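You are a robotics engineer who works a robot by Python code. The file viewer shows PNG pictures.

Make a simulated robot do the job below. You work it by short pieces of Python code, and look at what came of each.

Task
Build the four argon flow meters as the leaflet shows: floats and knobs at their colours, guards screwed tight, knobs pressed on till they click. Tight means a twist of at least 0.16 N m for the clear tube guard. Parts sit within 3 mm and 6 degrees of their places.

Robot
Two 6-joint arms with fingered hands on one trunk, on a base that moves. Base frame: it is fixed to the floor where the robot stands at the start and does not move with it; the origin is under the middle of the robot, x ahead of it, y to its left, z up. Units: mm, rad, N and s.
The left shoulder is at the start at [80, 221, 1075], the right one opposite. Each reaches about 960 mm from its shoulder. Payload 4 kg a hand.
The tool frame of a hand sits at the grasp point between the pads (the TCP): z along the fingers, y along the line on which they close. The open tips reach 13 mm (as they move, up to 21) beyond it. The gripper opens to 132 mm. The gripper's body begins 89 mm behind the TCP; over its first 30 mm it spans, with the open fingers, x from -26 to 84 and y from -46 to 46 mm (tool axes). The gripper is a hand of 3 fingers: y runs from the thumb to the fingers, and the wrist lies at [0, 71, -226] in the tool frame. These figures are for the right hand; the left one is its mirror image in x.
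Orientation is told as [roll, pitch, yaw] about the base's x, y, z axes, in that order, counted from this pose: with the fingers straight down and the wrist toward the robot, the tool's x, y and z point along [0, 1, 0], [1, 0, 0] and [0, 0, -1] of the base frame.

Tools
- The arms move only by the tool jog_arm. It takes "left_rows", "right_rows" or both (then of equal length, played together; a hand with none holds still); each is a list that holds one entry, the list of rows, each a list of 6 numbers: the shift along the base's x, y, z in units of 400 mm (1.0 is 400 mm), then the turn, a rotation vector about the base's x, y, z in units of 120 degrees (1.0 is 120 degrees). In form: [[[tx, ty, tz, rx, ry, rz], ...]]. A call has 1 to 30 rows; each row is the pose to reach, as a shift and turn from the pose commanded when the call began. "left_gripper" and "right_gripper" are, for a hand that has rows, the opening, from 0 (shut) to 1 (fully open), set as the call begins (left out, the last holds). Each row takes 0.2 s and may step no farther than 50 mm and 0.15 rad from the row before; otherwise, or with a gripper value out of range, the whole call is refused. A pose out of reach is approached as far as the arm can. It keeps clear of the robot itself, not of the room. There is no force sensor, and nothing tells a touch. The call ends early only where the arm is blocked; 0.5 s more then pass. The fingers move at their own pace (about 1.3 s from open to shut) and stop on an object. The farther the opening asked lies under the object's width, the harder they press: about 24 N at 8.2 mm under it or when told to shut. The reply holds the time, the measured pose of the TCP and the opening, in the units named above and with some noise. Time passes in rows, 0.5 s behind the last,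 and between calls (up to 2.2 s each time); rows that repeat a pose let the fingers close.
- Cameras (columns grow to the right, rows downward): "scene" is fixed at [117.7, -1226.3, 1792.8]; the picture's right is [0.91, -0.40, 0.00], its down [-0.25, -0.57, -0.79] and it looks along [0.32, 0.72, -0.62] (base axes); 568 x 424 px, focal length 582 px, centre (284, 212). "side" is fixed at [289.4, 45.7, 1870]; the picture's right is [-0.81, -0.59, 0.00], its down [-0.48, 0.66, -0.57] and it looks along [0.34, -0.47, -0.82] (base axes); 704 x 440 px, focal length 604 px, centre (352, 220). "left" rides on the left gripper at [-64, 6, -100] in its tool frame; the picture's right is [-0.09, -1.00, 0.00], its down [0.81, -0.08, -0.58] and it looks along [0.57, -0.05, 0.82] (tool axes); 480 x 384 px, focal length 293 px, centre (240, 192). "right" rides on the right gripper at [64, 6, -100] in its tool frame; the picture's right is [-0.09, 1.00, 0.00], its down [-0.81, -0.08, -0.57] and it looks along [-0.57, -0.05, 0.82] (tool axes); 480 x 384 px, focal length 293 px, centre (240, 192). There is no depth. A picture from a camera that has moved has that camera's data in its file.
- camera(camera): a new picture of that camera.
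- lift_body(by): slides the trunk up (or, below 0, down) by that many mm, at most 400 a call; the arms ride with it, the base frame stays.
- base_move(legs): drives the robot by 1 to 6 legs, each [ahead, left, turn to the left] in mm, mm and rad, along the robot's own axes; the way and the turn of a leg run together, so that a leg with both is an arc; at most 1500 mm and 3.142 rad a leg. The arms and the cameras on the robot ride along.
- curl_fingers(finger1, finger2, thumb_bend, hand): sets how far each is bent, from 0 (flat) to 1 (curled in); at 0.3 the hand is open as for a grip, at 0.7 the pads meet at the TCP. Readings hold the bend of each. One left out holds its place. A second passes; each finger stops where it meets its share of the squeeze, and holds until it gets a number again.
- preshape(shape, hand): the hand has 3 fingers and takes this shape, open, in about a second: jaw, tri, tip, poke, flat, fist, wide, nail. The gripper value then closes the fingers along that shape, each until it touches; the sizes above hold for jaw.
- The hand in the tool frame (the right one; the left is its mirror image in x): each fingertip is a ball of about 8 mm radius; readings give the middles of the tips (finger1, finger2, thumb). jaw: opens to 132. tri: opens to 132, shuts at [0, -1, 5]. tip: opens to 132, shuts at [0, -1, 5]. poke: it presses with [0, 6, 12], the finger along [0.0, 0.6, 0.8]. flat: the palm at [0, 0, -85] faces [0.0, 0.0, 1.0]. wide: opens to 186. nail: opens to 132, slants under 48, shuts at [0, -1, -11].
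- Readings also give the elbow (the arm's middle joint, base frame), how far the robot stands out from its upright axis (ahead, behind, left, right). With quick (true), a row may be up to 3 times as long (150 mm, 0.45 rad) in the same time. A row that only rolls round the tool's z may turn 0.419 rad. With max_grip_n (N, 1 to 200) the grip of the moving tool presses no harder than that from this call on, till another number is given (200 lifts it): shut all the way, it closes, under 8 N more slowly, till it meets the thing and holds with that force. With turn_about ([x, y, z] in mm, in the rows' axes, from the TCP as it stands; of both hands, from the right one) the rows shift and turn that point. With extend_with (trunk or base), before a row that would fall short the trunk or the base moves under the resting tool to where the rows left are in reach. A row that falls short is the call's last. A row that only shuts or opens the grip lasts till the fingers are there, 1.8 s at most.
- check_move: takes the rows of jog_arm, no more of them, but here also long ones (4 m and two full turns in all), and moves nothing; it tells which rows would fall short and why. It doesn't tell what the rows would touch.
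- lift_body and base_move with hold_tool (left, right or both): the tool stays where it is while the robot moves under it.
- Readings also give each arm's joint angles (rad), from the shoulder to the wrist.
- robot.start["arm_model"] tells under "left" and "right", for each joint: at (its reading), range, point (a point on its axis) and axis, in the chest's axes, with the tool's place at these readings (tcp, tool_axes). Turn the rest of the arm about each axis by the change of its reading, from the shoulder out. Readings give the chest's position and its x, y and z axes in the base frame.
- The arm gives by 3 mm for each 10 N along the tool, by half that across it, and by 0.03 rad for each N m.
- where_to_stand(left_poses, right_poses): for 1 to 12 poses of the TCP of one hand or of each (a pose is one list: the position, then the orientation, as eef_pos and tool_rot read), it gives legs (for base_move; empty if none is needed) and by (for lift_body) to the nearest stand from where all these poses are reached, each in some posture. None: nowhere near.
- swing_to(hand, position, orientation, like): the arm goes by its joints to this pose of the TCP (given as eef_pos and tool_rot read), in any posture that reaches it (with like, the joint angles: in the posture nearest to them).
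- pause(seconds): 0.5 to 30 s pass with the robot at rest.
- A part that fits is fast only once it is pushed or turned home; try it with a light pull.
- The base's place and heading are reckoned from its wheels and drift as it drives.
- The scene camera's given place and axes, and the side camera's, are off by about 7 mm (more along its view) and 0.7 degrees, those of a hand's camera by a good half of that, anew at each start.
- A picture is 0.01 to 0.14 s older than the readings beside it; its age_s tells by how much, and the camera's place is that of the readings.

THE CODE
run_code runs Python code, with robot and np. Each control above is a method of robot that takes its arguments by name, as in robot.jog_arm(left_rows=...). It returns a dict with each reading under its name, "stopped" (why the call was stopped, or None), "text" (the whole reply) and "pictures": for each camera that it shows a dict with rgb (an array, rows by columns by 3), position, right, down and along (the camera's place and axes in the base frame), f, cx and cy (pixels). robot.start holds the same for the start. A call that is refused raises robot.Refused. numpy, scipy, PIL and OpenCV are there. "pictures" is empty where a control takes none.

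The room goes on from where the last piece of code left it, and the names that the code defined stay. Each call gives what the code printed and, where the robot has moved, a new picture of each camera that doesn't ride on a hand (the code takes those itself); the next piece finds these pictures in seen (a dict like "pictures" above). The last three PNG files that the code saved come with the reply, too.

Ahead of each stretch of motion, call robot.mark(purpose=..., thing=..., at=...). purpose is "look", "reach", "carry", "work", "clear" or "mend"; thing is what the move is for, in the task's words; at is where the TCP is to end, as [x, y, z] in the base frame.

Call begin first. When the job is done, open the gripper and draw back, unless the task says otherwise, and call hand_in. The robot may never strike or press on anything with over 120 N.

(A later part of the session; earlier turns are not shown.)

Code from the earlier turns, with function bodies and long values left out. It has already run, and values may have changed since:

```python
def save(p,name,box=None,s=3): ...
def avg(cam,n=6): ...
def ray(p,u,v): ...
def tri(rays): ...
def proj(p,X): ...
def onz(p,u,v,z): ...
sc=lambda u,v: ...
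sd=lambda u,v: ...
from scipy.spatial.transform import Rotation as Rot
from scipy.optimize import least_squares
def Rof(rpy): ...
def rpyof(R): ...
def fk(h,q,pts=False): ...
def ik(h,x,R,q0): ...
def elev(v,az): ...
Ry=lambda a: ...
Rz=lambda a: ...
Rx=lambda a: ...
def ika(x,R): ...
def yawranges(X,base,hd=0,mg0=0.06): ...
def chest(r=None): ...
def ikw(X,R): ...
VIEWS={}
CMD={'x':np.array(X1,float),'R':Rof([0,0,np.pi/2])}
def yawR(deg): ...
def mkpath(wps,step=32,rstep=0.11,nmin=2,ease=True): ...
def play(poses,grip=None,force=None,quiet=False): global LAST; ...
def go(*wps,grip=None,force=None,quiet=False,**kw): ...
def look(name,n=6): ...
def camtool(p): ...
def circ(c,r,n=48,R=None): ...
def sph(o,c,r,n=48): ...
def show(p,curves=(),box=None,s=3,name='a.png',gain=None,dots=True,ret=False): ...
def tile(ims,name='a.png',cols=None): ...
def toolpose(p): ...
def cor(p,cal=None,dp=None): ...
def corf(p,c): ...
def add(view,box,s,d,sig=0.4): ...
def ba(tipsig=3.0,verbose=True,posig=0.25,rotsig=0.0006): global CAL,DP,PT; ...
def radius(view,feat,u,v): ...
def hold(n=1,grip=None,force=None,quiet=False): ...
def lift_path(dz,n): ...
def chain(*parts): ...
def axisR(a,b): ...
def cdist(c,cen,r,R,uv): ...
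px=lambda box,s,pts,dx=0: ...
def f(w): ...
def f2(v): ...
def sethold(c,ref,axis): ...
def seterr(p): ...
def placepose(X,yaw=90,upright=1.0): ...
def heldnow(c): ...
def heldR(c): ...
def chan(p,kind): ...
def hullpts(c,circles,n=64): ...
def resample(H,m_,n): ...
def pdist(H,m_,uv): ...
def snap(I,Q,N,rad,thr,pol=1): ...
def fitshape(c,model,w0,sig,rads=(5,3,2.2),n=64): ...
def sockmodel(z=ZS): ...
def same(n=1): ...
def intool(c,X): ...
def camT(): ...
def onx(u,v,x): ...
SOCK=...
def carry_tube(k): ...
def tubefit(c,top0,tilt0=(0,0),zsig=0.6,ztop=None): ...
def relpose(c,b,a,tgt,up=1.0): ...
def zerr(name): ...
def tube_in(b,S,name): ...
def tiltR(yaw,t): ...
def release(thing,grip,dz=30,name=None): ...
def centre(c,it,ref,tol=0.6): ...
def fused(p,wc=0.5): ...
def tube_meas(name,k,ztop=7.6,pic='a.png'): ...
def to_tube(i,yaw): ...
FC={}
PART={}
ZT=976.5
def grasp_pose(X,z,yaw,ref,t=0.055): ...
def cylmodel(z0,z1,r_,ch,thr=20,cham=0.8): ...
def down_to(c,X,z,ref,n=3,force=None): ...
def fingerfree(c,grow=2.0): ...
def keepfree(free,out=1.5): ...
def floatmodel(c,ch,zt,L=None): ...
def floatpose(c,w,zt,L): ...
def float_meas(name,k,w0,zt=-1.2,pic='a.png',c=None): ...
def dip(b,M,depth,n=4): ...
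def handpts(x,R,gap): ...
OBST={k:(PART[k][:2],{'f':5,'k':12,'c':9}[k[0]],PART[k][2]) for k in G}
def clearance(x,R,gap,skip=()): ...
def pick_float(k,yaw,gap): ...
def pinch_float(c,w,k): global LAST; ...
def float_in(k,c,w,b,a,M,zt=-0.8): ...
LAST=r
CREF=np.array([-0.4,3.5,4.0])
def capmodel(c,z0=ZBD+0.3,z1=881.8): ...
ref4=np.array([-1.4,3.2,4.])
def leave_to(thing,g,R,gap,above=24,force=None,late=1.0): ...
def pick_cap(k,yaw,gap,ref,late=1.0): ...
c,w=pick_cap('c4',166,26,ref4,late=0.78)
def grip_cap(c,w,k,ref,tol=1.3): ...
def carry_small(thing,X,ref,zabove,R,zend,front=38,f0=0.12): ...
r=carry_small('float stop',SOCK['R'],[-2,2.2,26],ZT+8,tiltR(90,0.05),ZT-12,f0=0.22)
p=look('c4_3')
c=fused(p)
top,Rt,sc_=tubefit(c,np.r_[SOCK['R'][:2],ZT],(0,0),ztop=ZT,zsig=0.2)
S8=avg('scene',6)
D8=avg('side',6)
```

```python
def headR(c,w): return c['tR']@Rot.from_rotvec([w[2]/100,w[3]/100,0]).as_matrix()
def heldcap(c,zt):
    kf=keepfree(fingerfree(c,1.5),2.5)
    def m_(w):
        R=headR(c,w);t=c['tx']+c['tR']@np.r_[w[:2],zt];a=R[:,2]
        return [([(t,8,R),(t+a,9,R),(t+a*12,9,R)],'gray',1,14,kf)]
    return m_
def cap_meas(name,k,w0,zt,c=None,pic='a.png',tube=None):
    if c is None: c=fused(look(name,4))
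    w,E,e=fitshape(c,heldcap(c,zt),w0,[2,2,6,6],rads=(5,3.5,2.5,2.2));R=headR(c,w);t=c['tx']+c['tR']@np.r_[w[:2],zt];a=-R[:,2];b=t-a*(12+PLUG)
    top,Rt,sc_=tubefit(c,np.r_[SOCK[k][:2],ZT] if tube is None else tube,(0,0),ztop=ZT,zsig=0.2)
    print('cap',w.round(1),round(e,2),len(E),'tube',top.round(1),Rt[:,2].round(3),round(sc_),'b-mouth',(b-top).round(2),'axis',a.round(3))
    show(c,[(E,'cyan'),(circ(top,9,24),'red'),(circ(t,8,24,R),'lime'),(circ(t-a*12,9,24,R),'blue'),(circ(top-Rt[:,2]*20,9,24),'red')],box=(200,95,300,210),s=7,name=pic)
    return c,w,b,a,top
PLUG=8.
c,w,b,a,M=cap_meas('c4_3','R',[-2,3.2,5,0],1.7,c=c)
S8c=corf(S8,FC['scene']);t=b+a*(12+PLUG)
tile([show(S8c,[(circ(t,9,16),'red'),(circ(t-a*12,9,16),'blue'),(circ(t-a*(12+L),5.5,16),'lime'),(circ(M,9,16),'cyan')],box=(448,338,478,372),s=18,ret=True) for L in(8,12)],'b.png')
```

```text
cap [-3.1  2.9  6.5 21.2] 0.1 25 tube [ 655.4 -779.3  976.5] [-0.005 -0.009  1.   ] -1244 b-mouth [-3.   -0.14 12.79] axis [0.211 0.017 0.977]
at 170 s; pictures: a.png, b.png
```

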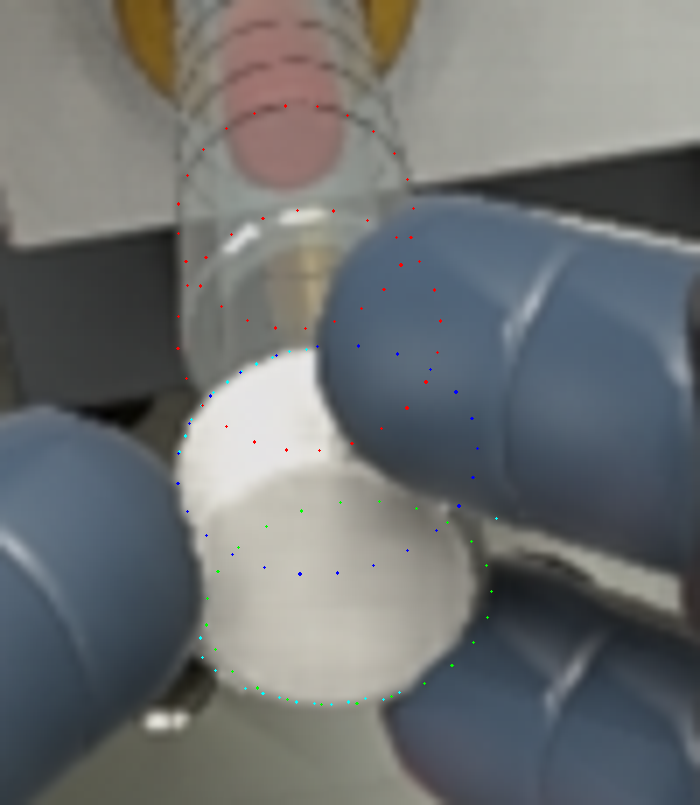

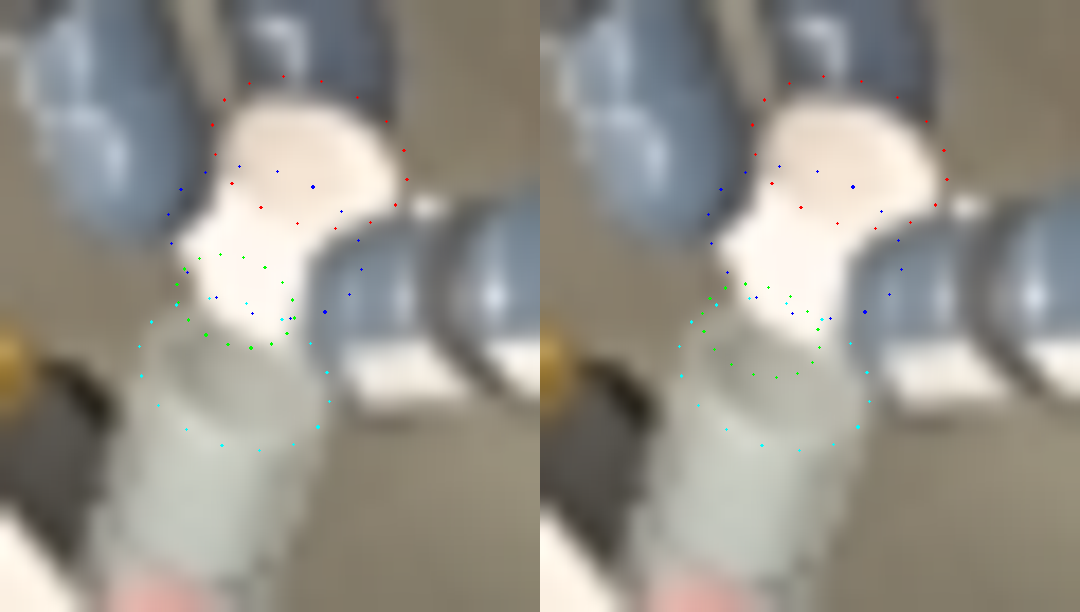

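```python
c1=fused(VIEWS['c4_1']);X=c1['tx']+c1['tR']@np.array([-1.72,4.22,1.93])
tile([show(c1,[(circ(X,8,32),'lime'),(circ(X-[0,0,1],9,32),'red'),(circ(X-[0,0,12],9,32),'blue')],box=(220,130,285,210),s=10,ret=True,gain=0.8),
      show(c,[(circ(c['tx']+c['tR']@np.array([-1.9,2.5,1.9+d]),r_,32,c['tR']),col) for d,r_,col in((0,8,'lime'),(1,9,'red'),(12,9,'blue'))],box=(220,130,285,210),s=10,ret=True,gain=1.3)],'a.png')
```

```text
at 170 s; pictures: a.png
```

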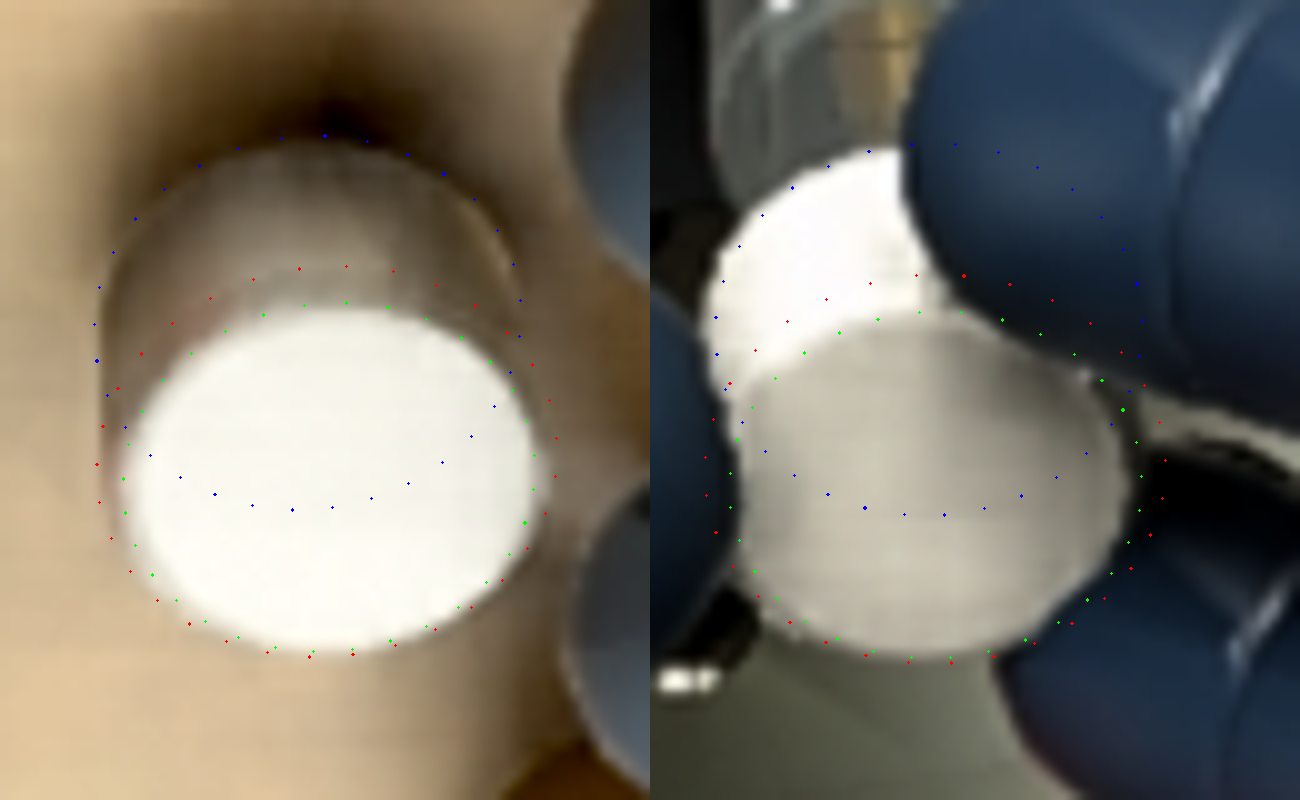

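```python
def heldcap(c,zt):
    kf=keepfree(fingerfree(c,1.5),2.5)
    def m_(w):
        R=headR(c,w);t=c['tx']+c['tR']@np.r_[w[:2],zt];a=R[:,2]
        return [([(t,8,R),(t+a,9,R),(t+a*12,9,R)],'gray',1,14,kf),([(t,8,R)],'gray',0,6,lambda Q,N:kf(Q,N)&(N[:,1]<-0.6))]
    return m_
def cap_meas(name,k,w0,zt,c=None,pic='a.png',tube=None):
    if c is None: c=fused(look(name,4))
    w,E,e=fitshape(c,heldcap(c,zt),w0,[1.5,1.5,4,3],rads=(3.5,2.5,2.2,2.2));R=headR(c,w);t=c['tx']+c['tR']@np.r_[w[:2],zt];a=-R[:,2];b=t-a*(12+PLUG)
    top,Rt,sc_=tubefit(c,np.r_[SOCK[k][:2],ZT] if tube is None else tube,(0,0),ztop=ZT,zsig=0.2)
    print('cap',w.round(1),round(e,2),len(E),'tube',top.round(1),Rt[:,2].round(3),round(sc_),'b-mouth',(b-top).round(2),'axis',a.round(3))
    show(c,[(E,'cyan'),(circ(top,9,24),'red'),(circ(t,8,24,R),'lime'),(circ(t-a*12,9,24,R),'blue'),(circ(top-Rt[:,2]*20,9,24),'red')],box=(200,95,300,210),s=7,name=pic)
    return c,w,b,a,top
PLUG=9.
c,w,b,a,M=cap_meas('c4_3','R',[-1.9,2.5,6,0],1.9,c=c,pic='b.png')
assert abs(w[3])<6
r=go(relpose(c,b,a,M+[0,0,2],up=0.7),step=5,rstep=0.04)
c,w,b,a,M=cap_meas('c4_4','R',w,1.9,tube=M)
```

```text
cap [-1.9  2.2  1.4  1.2] 0.29 40 tube [ 655.4 -779.3  976.5] [-0.005 -0.009  1.   ] -1244 b-mouth [-0.19  0.18 11.11] axis [ 0.012 -0.035  0.999]
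t=171.7 n=3 cmd=[ 653.6 -781.5 1001.3] err=[-0.3 -0.3 -0.4] rot=[-0.     0.    -0.001] gap=9.8 mg=0.71 
cap [-1.9  2.1  0.6  1.4] 0.3 40 tube [ 655.7 -779.6  976.5] [-0.007 -0.011  1.   ] -1285 b-mouth [-0.31  0.58  2.13] axis [ 0.005 -0.019  1.   ]
at 172 s; pictures: scene, side, b.png, a.png
```

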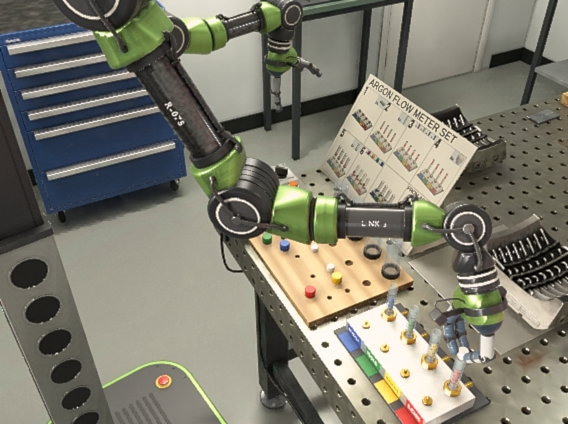

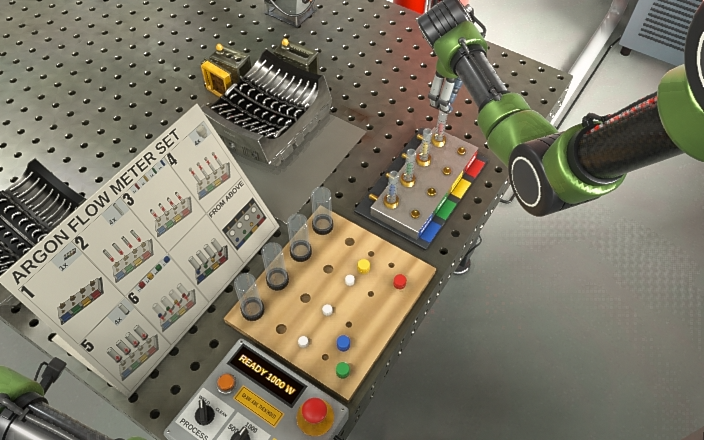

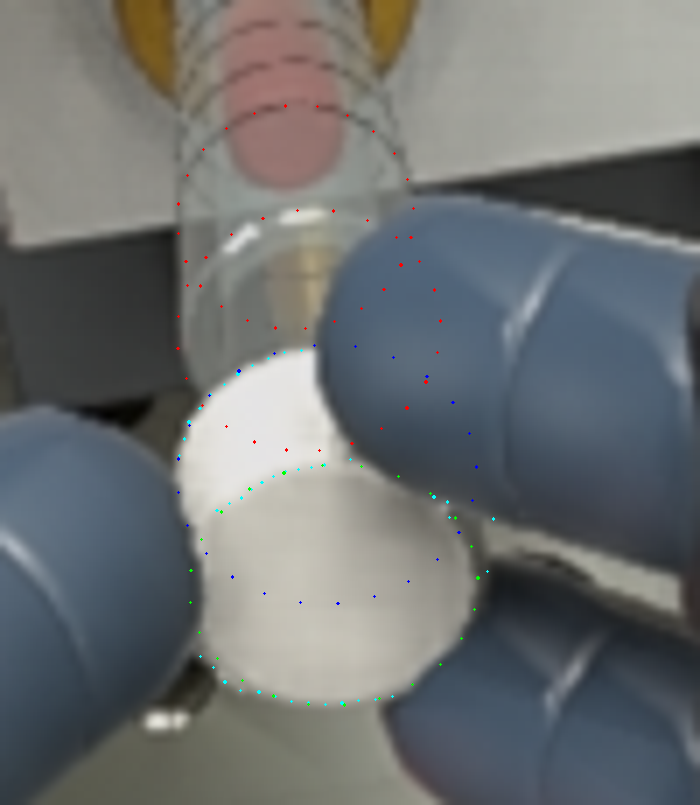

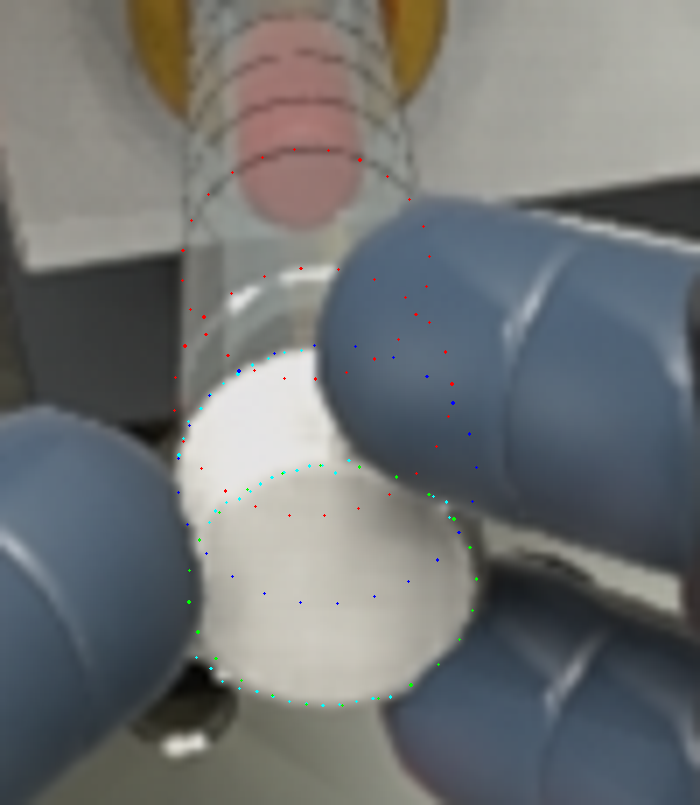

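```python
def cap_in(b,M,name,deep=10.5):
    h_=b[2]-M[2];x=CMD['x']+np.r_[(M-b)[:2],0];R=CMD['R'];f0=np.array(LAST['right_fingertips'])
    r=play([(x+[0,0,dz],R) for dz in(-0.35*h_,-h_,-h_-2,-h_-4.5)])
    ze=zerr(name);print('zerr',round(ze,2),(np.array(r['right_fingertips'])-f0).round(1).tolist())
    ims=[show(VIEWS[name],box=(200,95,300,210),s=5,ret=True)]
    if ze<1.3:
        r=play([(x+[0,0,-h_-dz],R) for dz in(7,deep-1,deep)])
        print('seat zerr',round(zerr(name+'s'),2),(np.array(r['right_fingertips'])-f0).round(1).tolist());ims.append(show(VIEWS[name+'s'],box=(200,95,300,210),s=5,ret=True))
    tile(ims,'b.png');return ze<1.3
cap_in(b,M,'c4_5')
S8=avg('scene',6);show(S8,box=(435,325,495,395),s=10,name='c.png')
```

```text
t=172.8 n=4 cmd=[ 653.9 -782.1  994.7] err=[ 0.3  0.7 -0.9] rot=[ 0.004 -0.001 -0.001] gap=9.8 mg=0.73 
zerr -0.89 [[0.0, 0.0, 0.0], [0.0, 0.0, 0.0], [0.0, 0.0, 0.0]]
t=173.7 n=3 cmd=[ 653.9 -782.1  988.7] err=[-0.7 -0.8  2.9] rot=[-0.001 -0.001 -0.001] gap=9.9 mg=0.76 
seat zerr 2.22 [[0.0, 0.0, 0.0], [0.0, 0.0, 0.0], [0.0, 0.0, 0.0]]
at 174 s; pictures: scene, side, b.png, c.png
```

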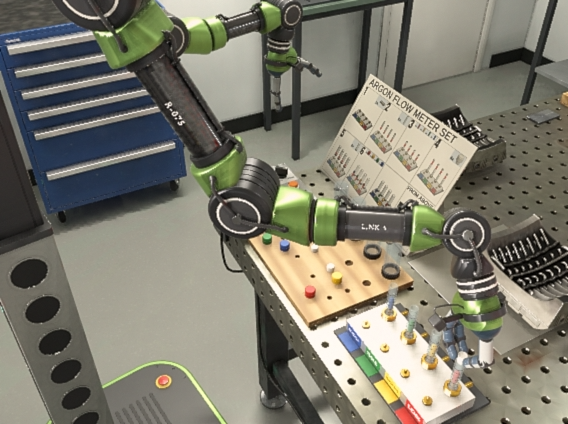

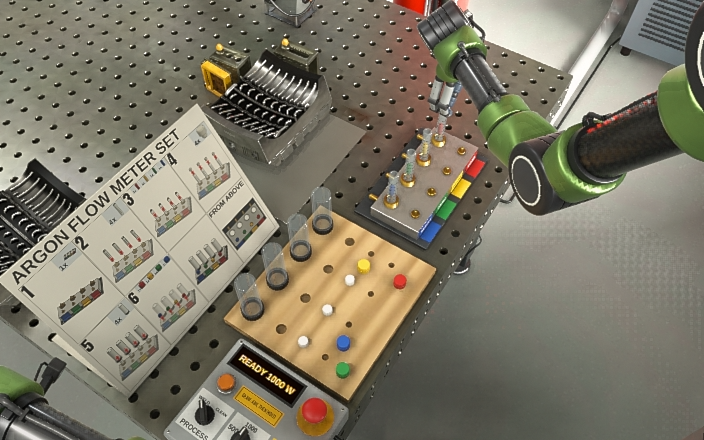

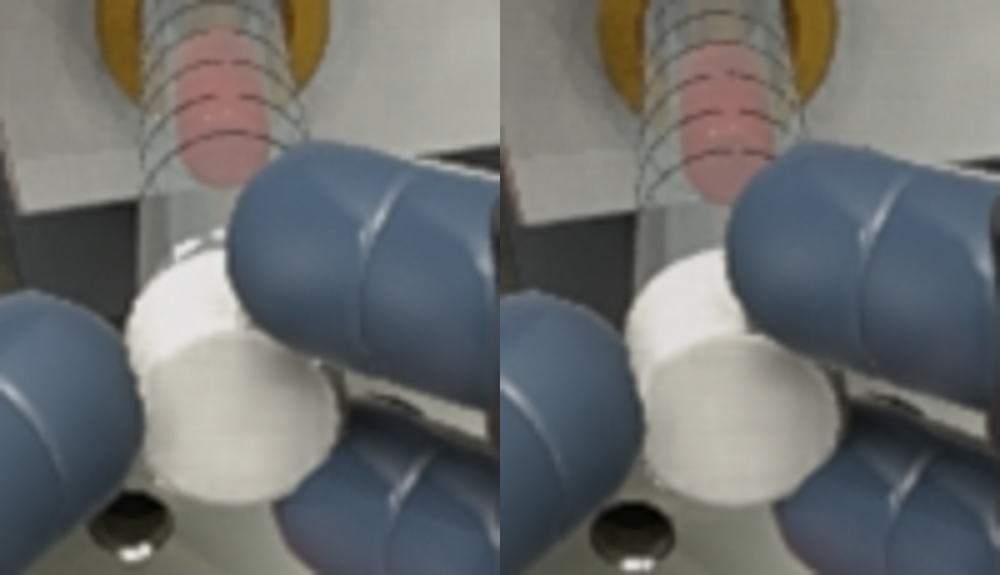

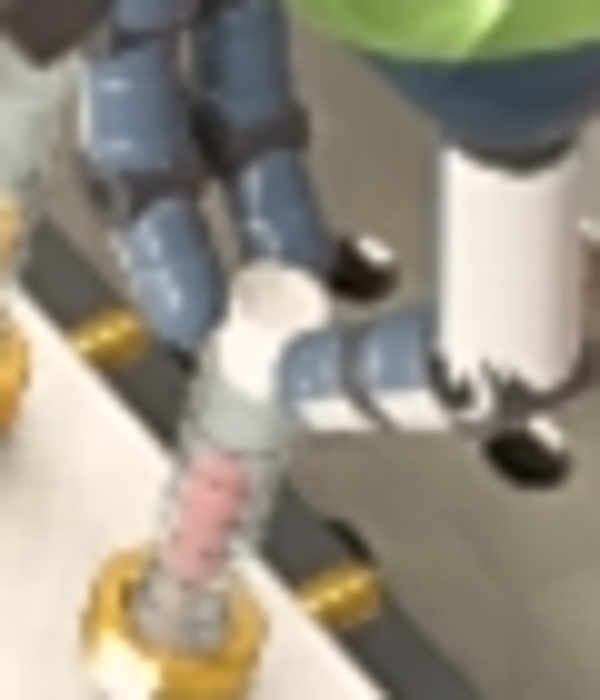

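```python
OBST['tR']=(SOCK['R'][:2],9,988.5)
p=release('float stop',28,dz=24,name='relcR');show(p,name='c.png',s=2)
c,w=pick_cap('c3',140,28,CREF)
zt=grip_cap(c,w,'c3',CREF)
```

```text
t=175.8 n=4 cmd=[ 653.9 -782.1 1012.7] err=[-0.   0.1 -0.4] rot=[-0.001 -0.001 -0.001] gap=28.7 mg=0.71 
clear (10.9, 'kY')
path clearance (12.5, 'tR')
t=180.3 n=16 cmd=[ 612.  -395.4  905.3] err=[ 1.4 -0.8  0.9] rot=[0.003 0.002 0.001] gap=28.7 mg=0.56 
cap at [ 608.6 -393.2] 0.23 53 shift [-0.9 -0.5]
t=181.4 n=3 cmd=[ 610.8 -395.3  882.9] err=[ 1.2 -1.9  0.5] rot=[0.003 0.002 0.001] gap=28.7 mg=0.92 
top in tool [-0.46  3.52  1.42] 0.36 [[11.7, 21.2, 5.3], [-11.5, 22.5, 5.5], [0.4, -23.1, 3.4]]
t=182.3 n=1 cmd=[ 610.8 -395.3  882.9] err=[ 0.8 -1.7  0.6] rot=[0.003 0.002 0.001] gap=14.5 mg=0.95 
[[12.1, 12.0, 3.7], [-12.2, 13.4, 4.1], [-0.2, -12.5, 1.7]] [0.68, 0.68, 0.66]
at 182 s; pictures: scene, side, c.png, a.png, b.png
```

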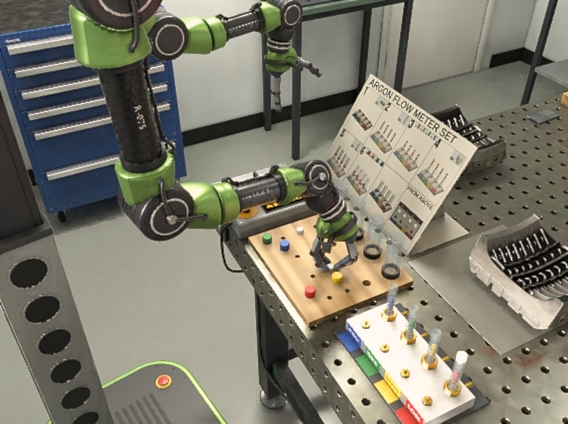

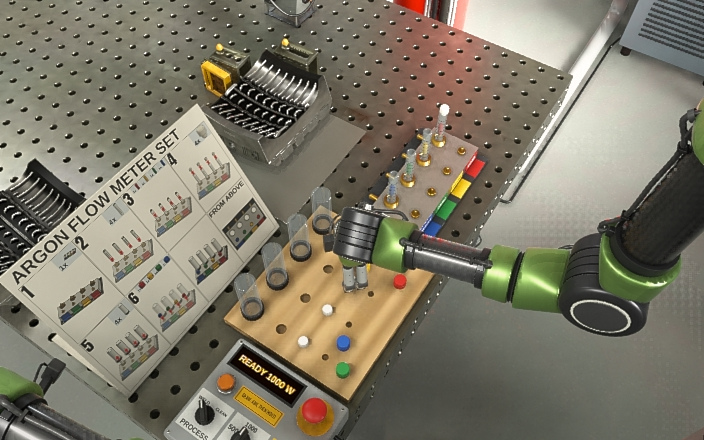

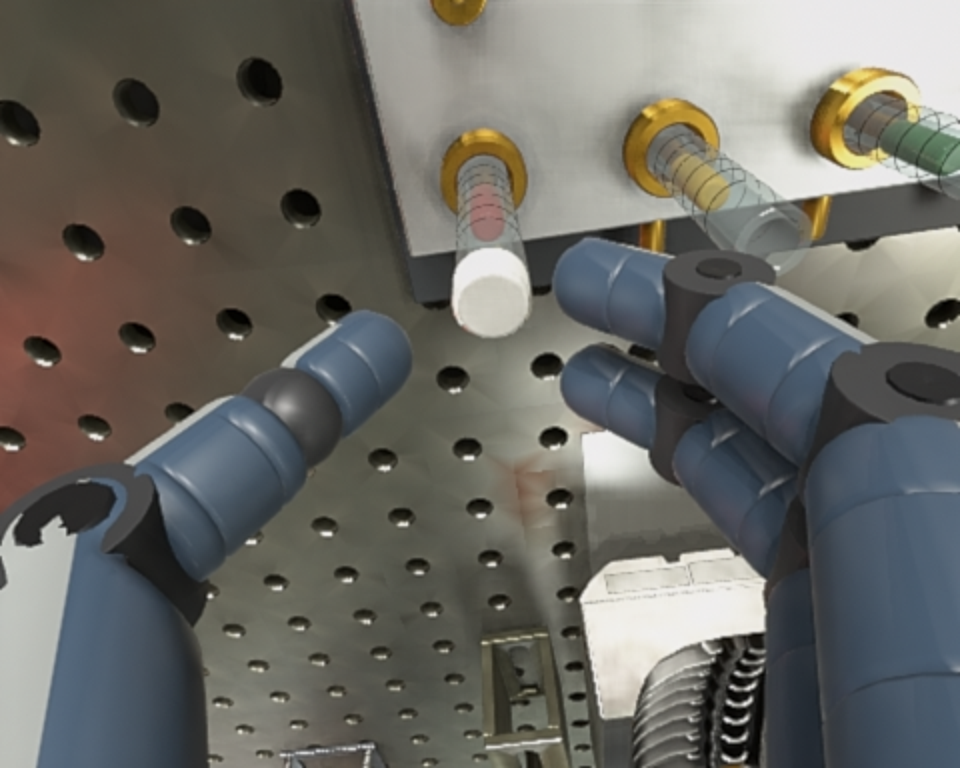

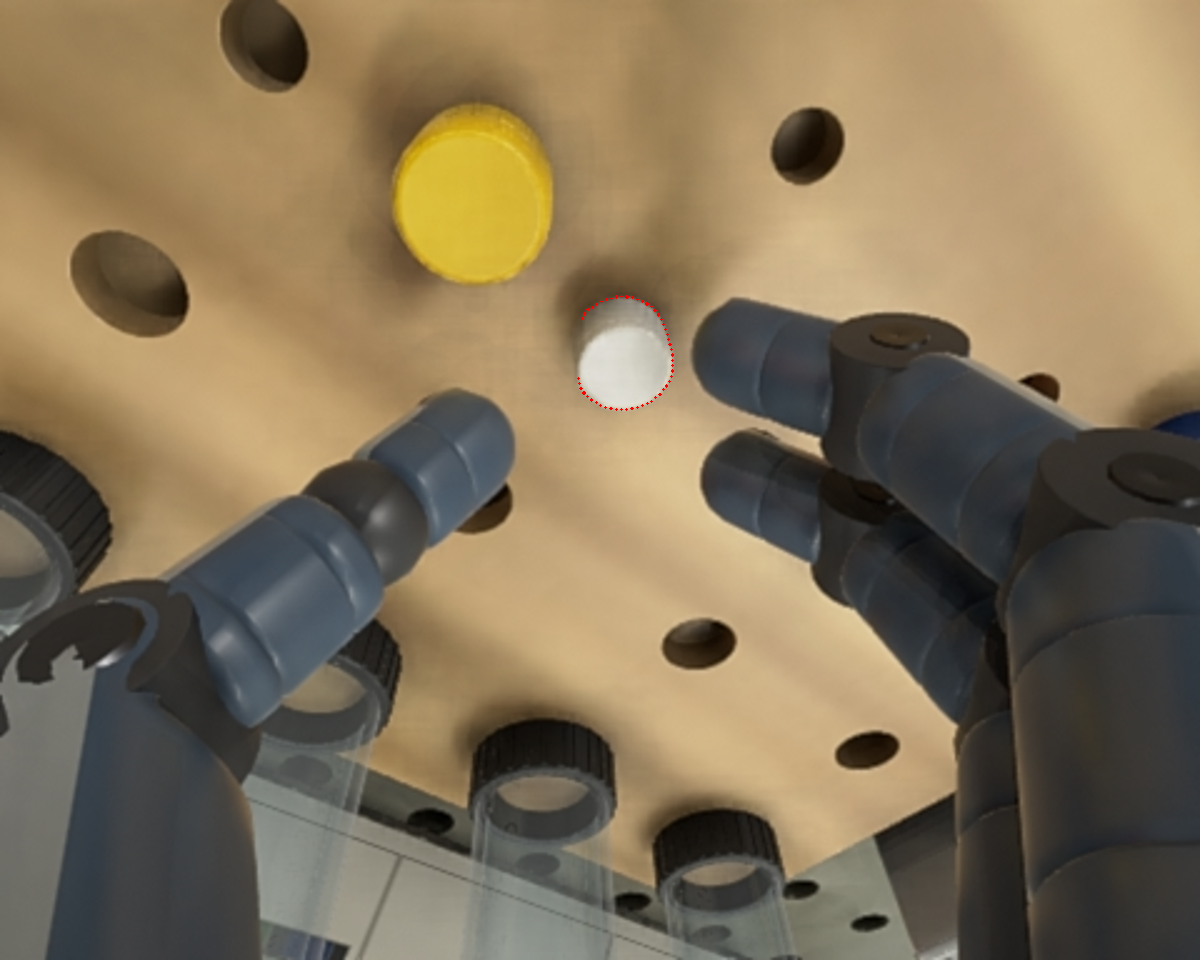

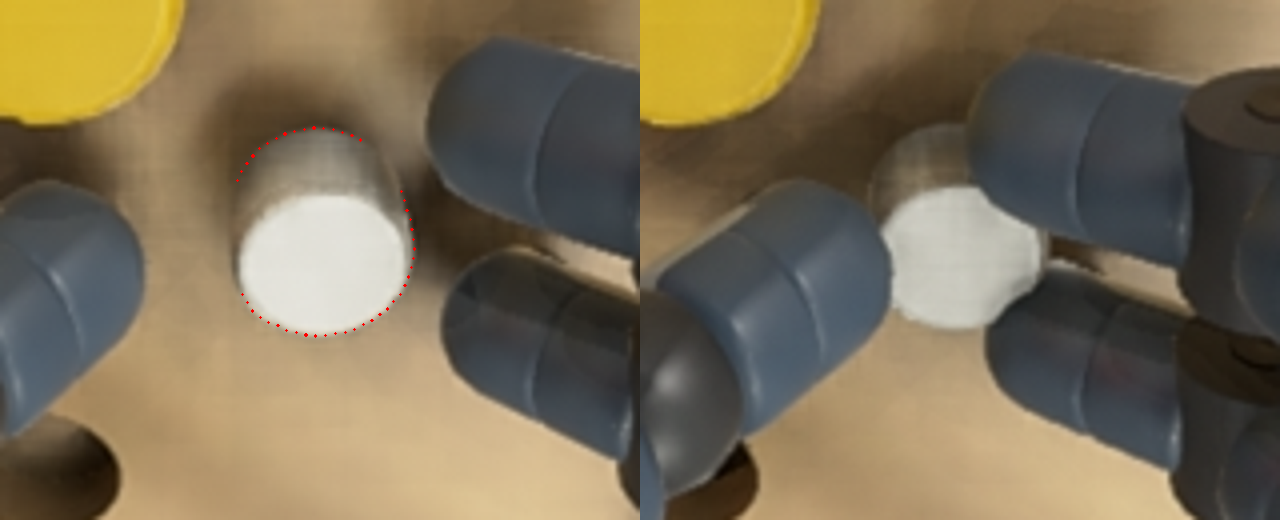

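```python
robot.mark(purpose='carry',thing='float stop',at=[652,-715,990])
r=play(lift_path(14,3));print(r['right_fingertips'],r['right_bend'])
p=look('c3_2b',3);tile([show(VIEWS['c4_3'],box=(200,110,300,210),s=6,ret=True),show(p,box=(200,110,300,210),s=6,ret=True)],'b.png')
```

```text
t=183.5 n=3 cmd=[ 610.8 -395.3  896.9] err=[ 1.5  0.2 -0.9] rot=[0.003 0.002 0.001] gap=12.7 mg=0.91 
[[12.1, 12.0, 3.7], [-11.4, 11.9, 5.2], [-0.2, -12.5, 1.7]] [0.68, 0.68, 0.66]
at 184 s; pictures: scene, side, b.png
```

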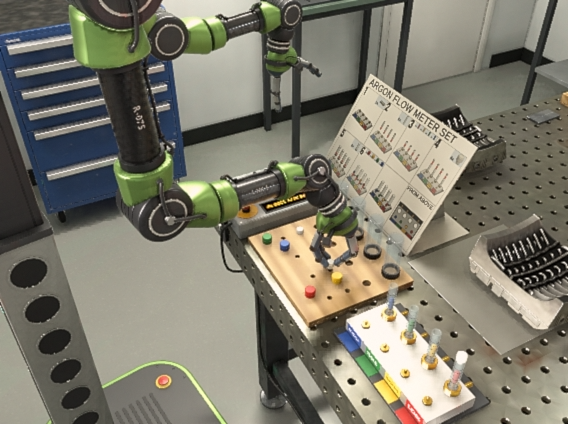

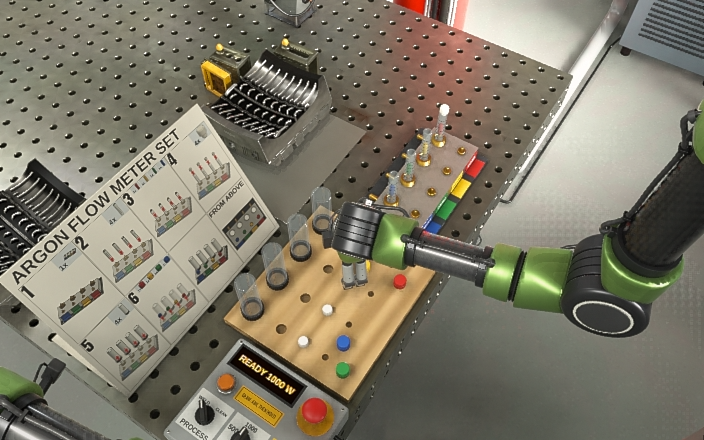

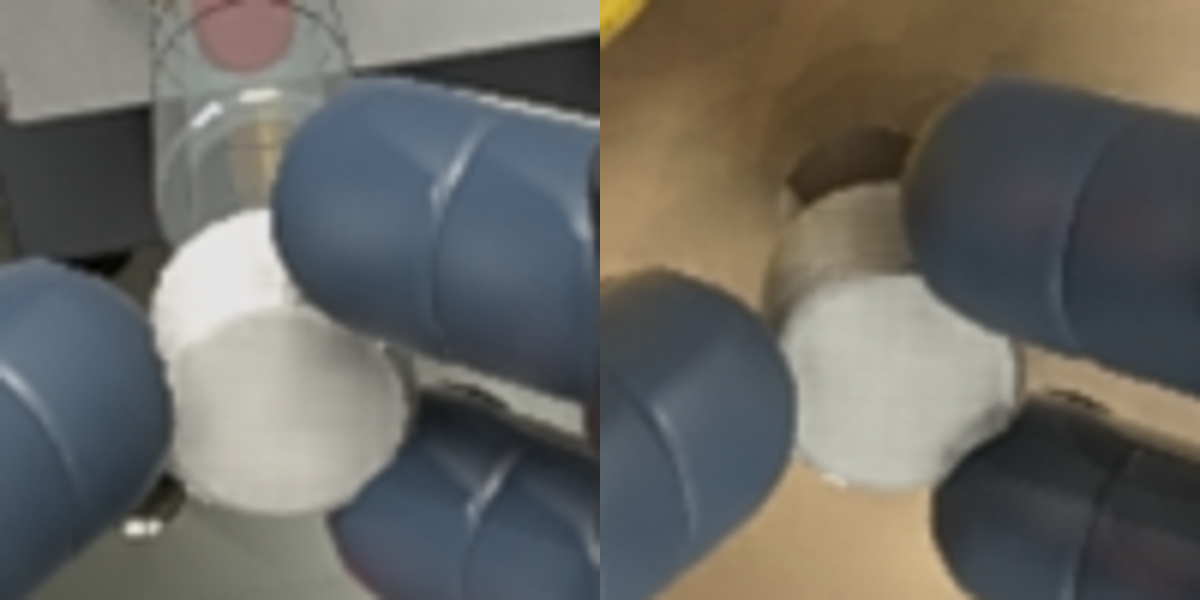

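```python
def carry_small(thing,X,ref,zabove,R,zend,front=38,f0=0.12,lift=16):
    x=CMD['x'].copy();t=np.r_[X[:2],zabove]-R@np.array(ref)
    robot.mark(purpose='carry',thing=thing,at=[float(t[0]),float(t[1]),float(t[2]-zabove+zend)])
    rv=Rot.from_matrix(R@CMD['R'].T).as_rotvec();Rk=lambda f_,R0_=CMD['R']:Rot.from_rotvec(f_*rv).as_matrix()@R0_
    wps=[(x+[0,-8,36+lift],Rk(f0))]
    ym=min(-540,x[1]-45)
    if t[1]<-600: wps+=[(np.array([min(x[0]+35,t[0]-front),ym,t[2]-2]),Rk(0.75)),(t+[-10,28,4],R)]
    else: wps+=[(np.array([0.5*(x[0]+t[0])+5,t[1]+42,t[2]-2]),Rk(0.85))]
    ps=chain(*([lambda:lift_path(lift,3)] if lift else []),lambda:mkpath(wps+[(t,R)],step=34,rstep=0.115))
    return play(ps)
del OBST['c3']
r=carry_small('float stop',SOCK['Y'],[-0.4,2.2,23],ZT+9,tiltR(90,0.04),ZT-9,lift=0);print(r['right_fingertips'])
c,w,b,a,M=cap_meas('c3_3','Y',[-0.3,2.8,4,0],1.8)
```

```text
t=187.2 n=13 cmd=[ 651.8 -715.5 1008.4] err=[ 0.8 -2.4 -1.1] rot=[0.002 0.003 0.002] gap=6.3 mg=0.48 
[[12.0, 10.2, 4.7], [-12.3, 10.7, 5.1], [-0.4, -11.9, 4.2]]
cap [-1.   3.   2.4 -0.7] 0.08 6 tube [ 652.4 -711.4  976.5] [-0.006 -0.008  1.   ] -1258 b-mouth [ 0.71 -1.72  8.52] axis [-0.005 -0.016  1.   ]
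at 187 s; pictures: scene, side, a.png
```

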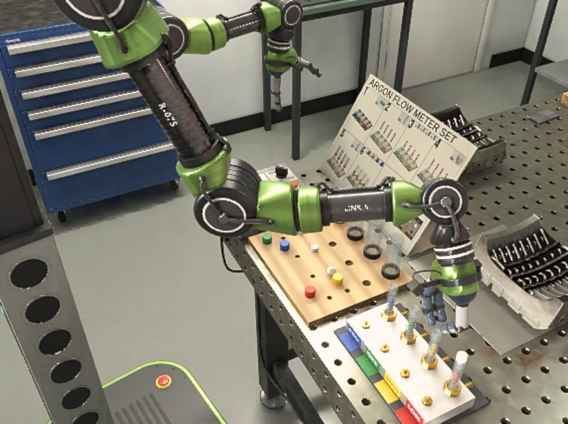

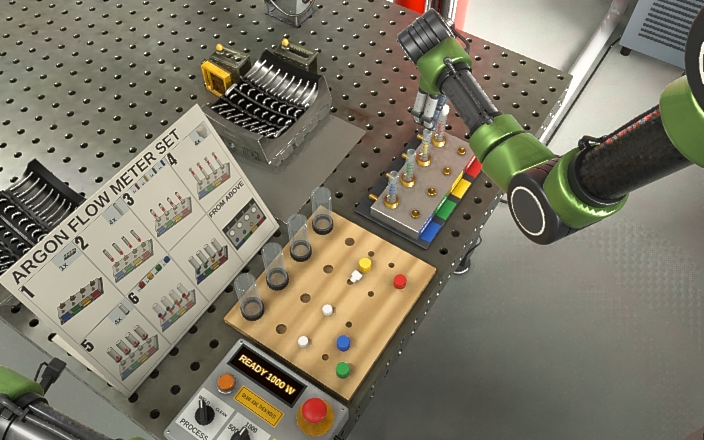

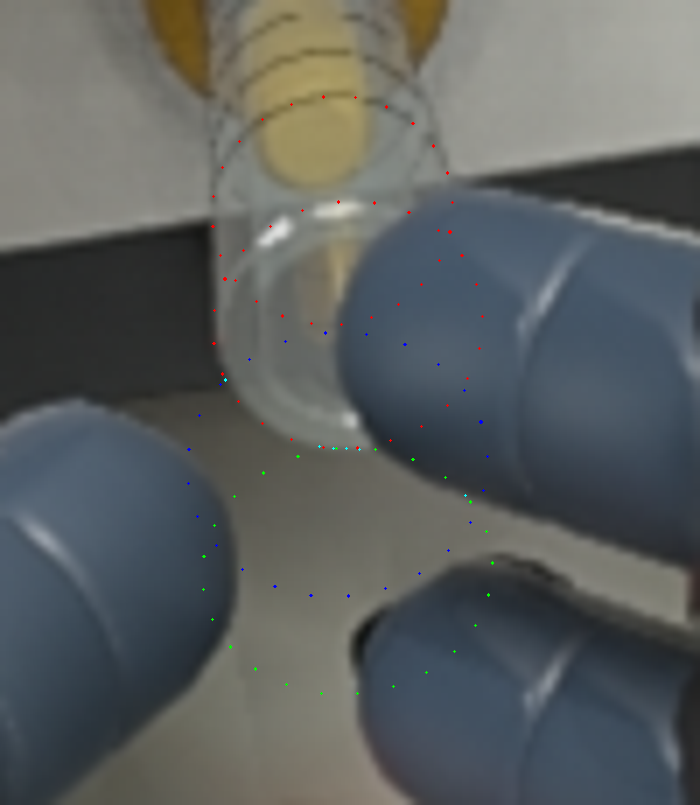

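```python
S9=avg('scene',10);D9=avg('side',10)
tile([show(S9,box=(310,250,360,300),s=14,ret=True),show(D9,box=(332,248,382,298),s=14,ret=True)],'a.png')
```

```text
at 187 s; pictures: a.png
```

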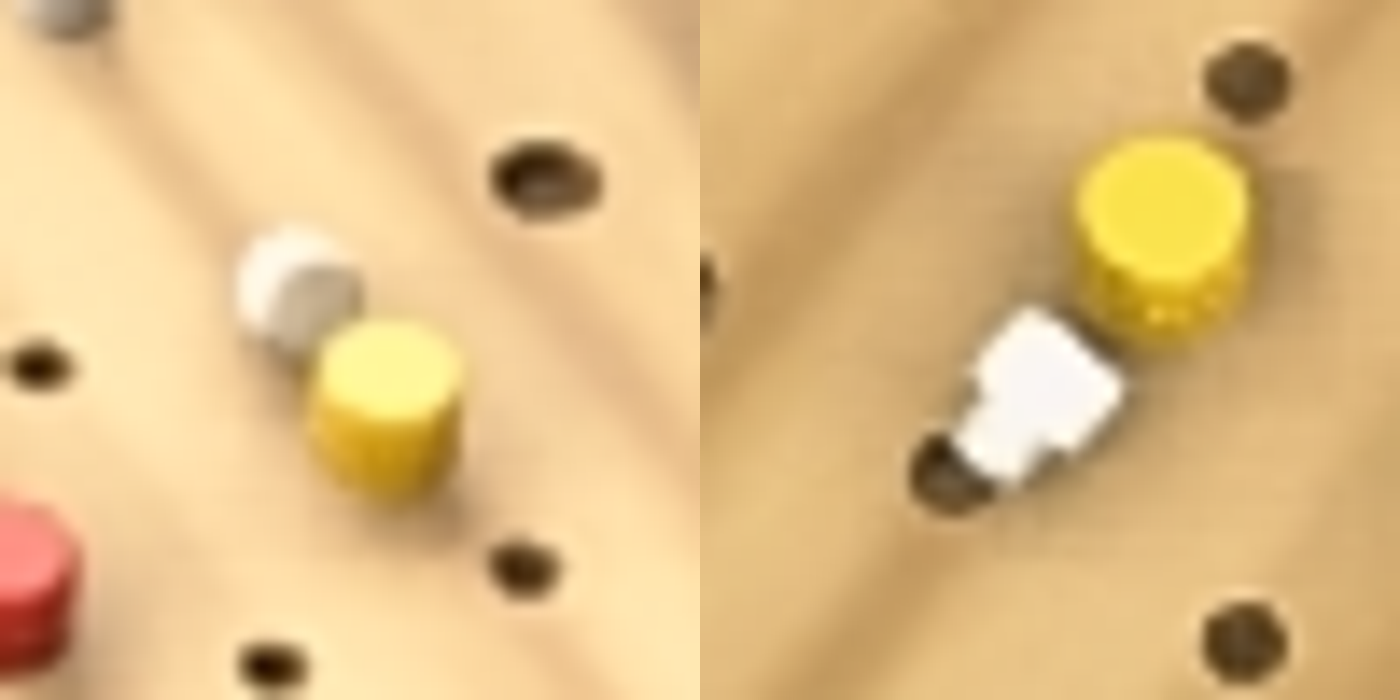

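```python
S9c=corf(S9,FC['scene']);D9c=corf(D9,FC['side'])
def axR(a):
    a=np.array(a,float);a/=np.linalg.norm(a);u=np.cross([0,0,1.],a) if abs(a[2])<0.9 else np.cross([0,1.,0],a);u/=np.linalg.norm(u);return np.c_[u,np.cross(a,u),a]
def lying(w):
    "head centre x,y,z, heading of the plug, dip"
    u=np.array([np.cos(w[3])*np.cos(w[4]),np.sin(w[3])*np.cos(w[4]),-np.sin(w[4])]);return np.array(w[:3]),u
def lying_curves(w,n=24):
    m_,u=lying(w);R=axR(u);return [(circ(m_-6*u,8,n,R),'red'),(circ(m_-5*u,9,n,R),'red'),(circ(m_+6*u,9,n,R),'blue'),(circ(m_+15*u,5.5,n,R),'lime')]
pd=lambda pts:np.array([(332+(u-700)/14,248+v/14) for u,v in pts]);ps_=lambda pts:np.array([(310+u/14,250+v/14) for u,v in pts])
headD=pd([(1032,306),(1000,335),(972,370),(1080,342),(1126,386),(1095,422),(1062,452)]);plugD=pd([(950,442),(978,468),(1008,490),(1030,462),(965,415)])
headS=ps_([(237,290),(252,248),(295,226),(340,245),(363,290),(260,335),(295,358)]);faceS=ps_([(272,305),(290,275),(322,262)])
def f(w):
    m_,u=lying(w);R=axR(u);hd=[(m_-6*u,8,R),(m_-5*u,9,R),(m_+6*u,9,R)]
    return np.r_[pdist(*hullpts(D9c,hd),headD),pdist(*hullpts(D9c,[(m_,5.5,R),(m_+w[5]*u,5.5,R)]),plugD),pdist(*hullpts(S9c,hd),headS),pdist(*hullpts(S9c,hd[:1]),faceS),(w[2]-879)*0.3]
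s=least_squares(f,[605,-412,879,1.5,0.05,15]);LW=s.x;print(LW.round(2),np.abs(s.fun).mean().round(2))
kY=tri([ray(S9c,310+392/14,250+370/14),ray(D9c,332+465/14,248+208/14)])[0];print('knob',kY.round(1))
tile([show(S9c,lying_curves(LW),box=(310,250,360,300),s=14,ret=True),show(D9c,lying_curves(LW),box=(332,248,382,298),s=14,ret=True)],'a.png')
```

```text
[ 6.0432e+02 -4.0778e+02  8.7990e+02  1.4300e+00  3.3000e-01  1.4950e+01] 0.12
knob [ 605.3 -435.1  886.9]
at 187 s; pictures: a.png
```

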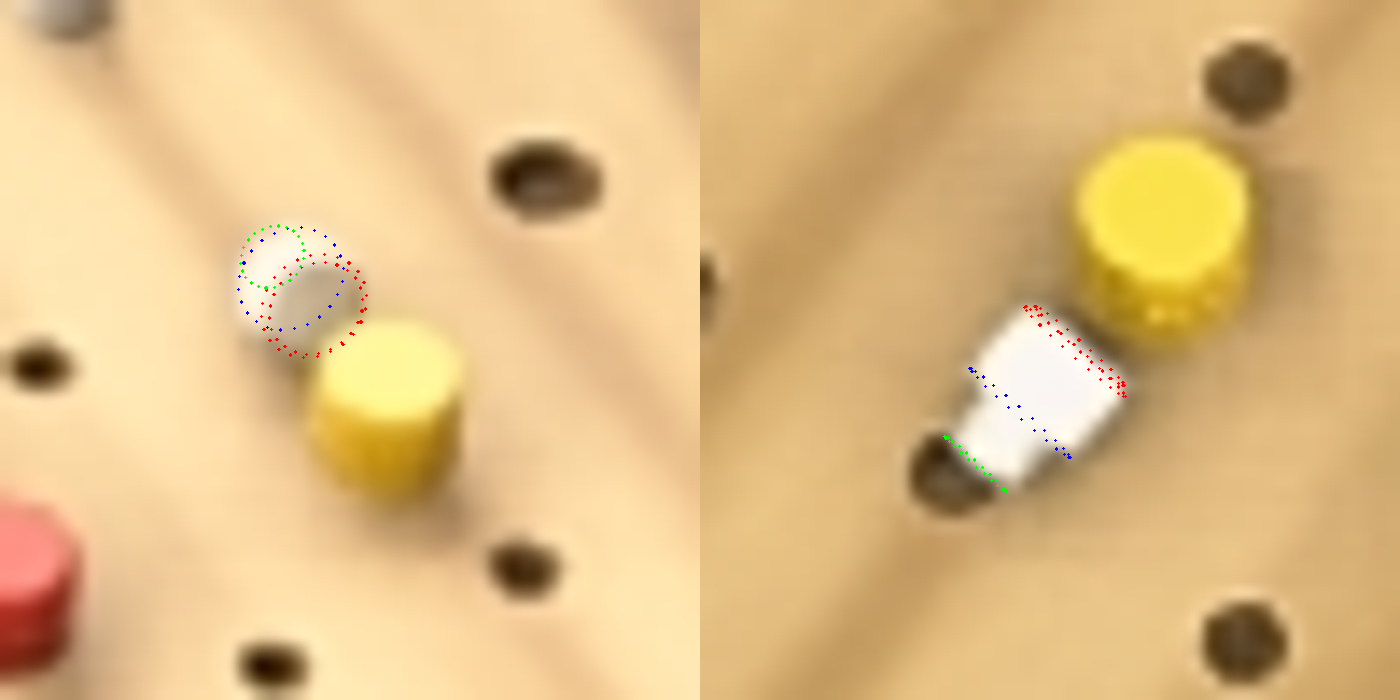

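```python
PART['kY'][:2]=kY[:2];OBST['kY']=(kY[:2].copy(),12,887.3)
m0,u0=lying(LW);uh=np.r_[u0[:2],0];uh/=np.linalg.norm(uh)
def side_grasp(m_,u,th1,fing=1):
    uh=np.r_[u[:2],0];uh/=np.linalg.norm(uh);z=uh*np.sin(th1)+np.array([0,0,-np.cos(th1)]);xp=-uh*np.cos(th1)+np.array([0,0,-np.sin(th1)]);L=np.cross(z,xp)
    al=np.radians(-22.5 if fing==1 else 22.5);R=np.c_[np.cos(al)*xp-np.sin(al)*L,np.sin(al)*xp+np.cos(al)*L,z]
    R=R@Rot.from_rotvec([-0.045,0,0]).as_matrix();ref=np.array([6. if fing==1 else -6.,0.5,4.2])
    return m_-R@ref,R,ref
for th1 in(0,10,20):
    g,R,ref=side_grasp(m0,u0,np.radians(th1));q,mg=ikw(g,R);print(th1,g.round(1),q.round(2),round(mg,2),clearance(g,R,30))
    Ru=Rot.from_rotvec(np.cross(u0,[0,0,-1])/np.linalg.norm(np.cross(u0,[0,0,-1]))*np.arccos(-u0[2])).as_matrix()@R
    for dy in(-60,-30,0,20,40,60,80):
        Rp=Rz(np.radians(dy))@Ru;x=np.r_[SOCK['Y'][:2],ZT+6]-Rp@ref;q,mg=ikw(x,Rp)
        print('   ',dy,'heading',round(np.degrees(np.arctan2(Rp[1,2],Rp[0,2]))),None if q is None else q.round(2),round(mg,2),clearance(x,Rp,40,['tY']))
```

```text
0 [ 608.  -403.   884.1] [ 0.02 -0.09  0.    1.51 -0.51 -0.96 -2.22] 0.78 (9.9, 'kY')
    -60 heading -161 None -9 (5.3, 'tG')
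    -30 heading -131 None -9 (-12.8, 'tG')
    0 heading -101 [ 0.31  0.23  0.    0.86 -1.82 -1.06 -2.1 ] 0.83 (1.6, 'tG')
    20 heading -81 [ 0.4  -0.01  0.    1.16 -2.08 -0.67 -1.99] 0.78 (23.0, 'tG')
    40 heading -61 [ 0.61 -0.14  0.    1.3  -3.1  -0.38 -1.1 ] -0.24 (26.8, 'tG')
    60 heading -41 [ 0.9  -0.16  0.    1.31  2.03 -0.71 -0.1 ] 0.83 (17.9, 'tG')
    80 heading -21 [ 1.13 -0.04  0.    1.2   1.69 -1.22  0.08] 0.74 (15.6, 'tG')
10 [ 607.9 -403.8  884.9] [ 0.14 -0.12  0.    1.54 -0.27 -0.87 -2.37] 0.63 (10.0, 'kY')
    -60 heading -161 None -9 (7.7, 'tG')
    -30 heading -131 None -9 (-12.5, 'tG')
    0 heading -101 [ 0.34  0.16  0.    1.09 -1.58 -0.95 -2.27] 0.74 (3.2, 'tG')
    20 heading -81 [ 0.43 -0.05  0.    1.33 -1.7  -0.53 -2.28] 0.72 (24.8, 'tG')
    40 heading -61 [ 0.63 -0.17  0.    1.45  2.96 -0.11 -0.79] -0.1 (32.6, 'tG')
    60 heading -41 [ 0.9  -0.18  0.    1.46  1.66 -0.63  0.36] 0.97 (22.7, 'tG')
    80 heading -21 [ 1.11 -0.07  0.    1.35  1.49 -1.17  0.37] 0.76 (18.4, 'tG')
20 [ 607.7 -404.7  885.6] [ 0.26 -0.13  0.    1.54  0.01 -0.8  -2.56] 0.44 (9.7, 'kY')
    -60 heading -161 None -9 (10.5, 'tG')
    -30 heading -131 [ 0.38  0.49  0.    0.71 -1.31 -1.33 -2.11] 0.67 (-9.3, 'tG')
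    0 heading -101 [ 0.38  0.11  0.    1.26 -1.31 -0.87 -2.44] 0.56 (5.7, 'tG')
    20 heading -81 [ 0.48 -0.06  0.    1.46 -1.19 -0.47 -2.7 ] 0.3 (26.6, 'tG')
    40 heading -61 [ 0.66 -0.16  0.    1.56  0.47 -0.17  1.8 ] 0.99 (37.6, 'tG')
    60 heading -41 [ 0.89 -0.16  0.    1.56  1.27 -0.66  0.85] 0.97 (27.0, 'tG')
    80 heading -21 [ 1.08 -0.06  0.    1.46  1.29 -1.16  0.66] 0.79 (20.7, 'tG')
at 187 s; pictures: none, as the robot has not moved
```

```python
TH1=np.radians(10);g,R,sref=side_grasp(m0+[0,0,0.4],u0,TH1)
_mark=robot.mark
x=CMD['x'].copy();robot.mark(purpose='mend',thing='float stop',at=g.tolist())
rv=Rot.from_matrix(R@CMD['R'].T).as_rotvec();Rk=lambda f_,R0_=CMD['R']:Rot.from_rotvec(f_*rv).as_matrix()@R0_
ps=mkpath([([615,-580,1000],Rk(0.35)),(g+[0,-22,68],Rk(0.9)),(g+[0,0,26],R)],step=34,rstep=0.105);print(min(clearance(a,b_,32) for a,b_ in ps[1:]))
r=play(ps,grip=32,force=9);print(r['right_fingertips'])
c=fused(look('ly0',6));show(c,lying_curves(LW),box=(150,70,350,230),s=6,name='a.png')
```

```text
(11.5, 'tB')
t=191.2 n=13 cmd=[ 607.9 -403.8  911.3] err=[ 1.8  0.1 -0.8] rot=[ 0.001 -0.002  0.   ] gap=32.4 mg=0.60 
[[11.8, 24.1, 4.8], [-11.9, 24.1, 4.9], [-0.1, -25.3, 3.5]]
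at 191 s; pictures: scene, side, a.png
```

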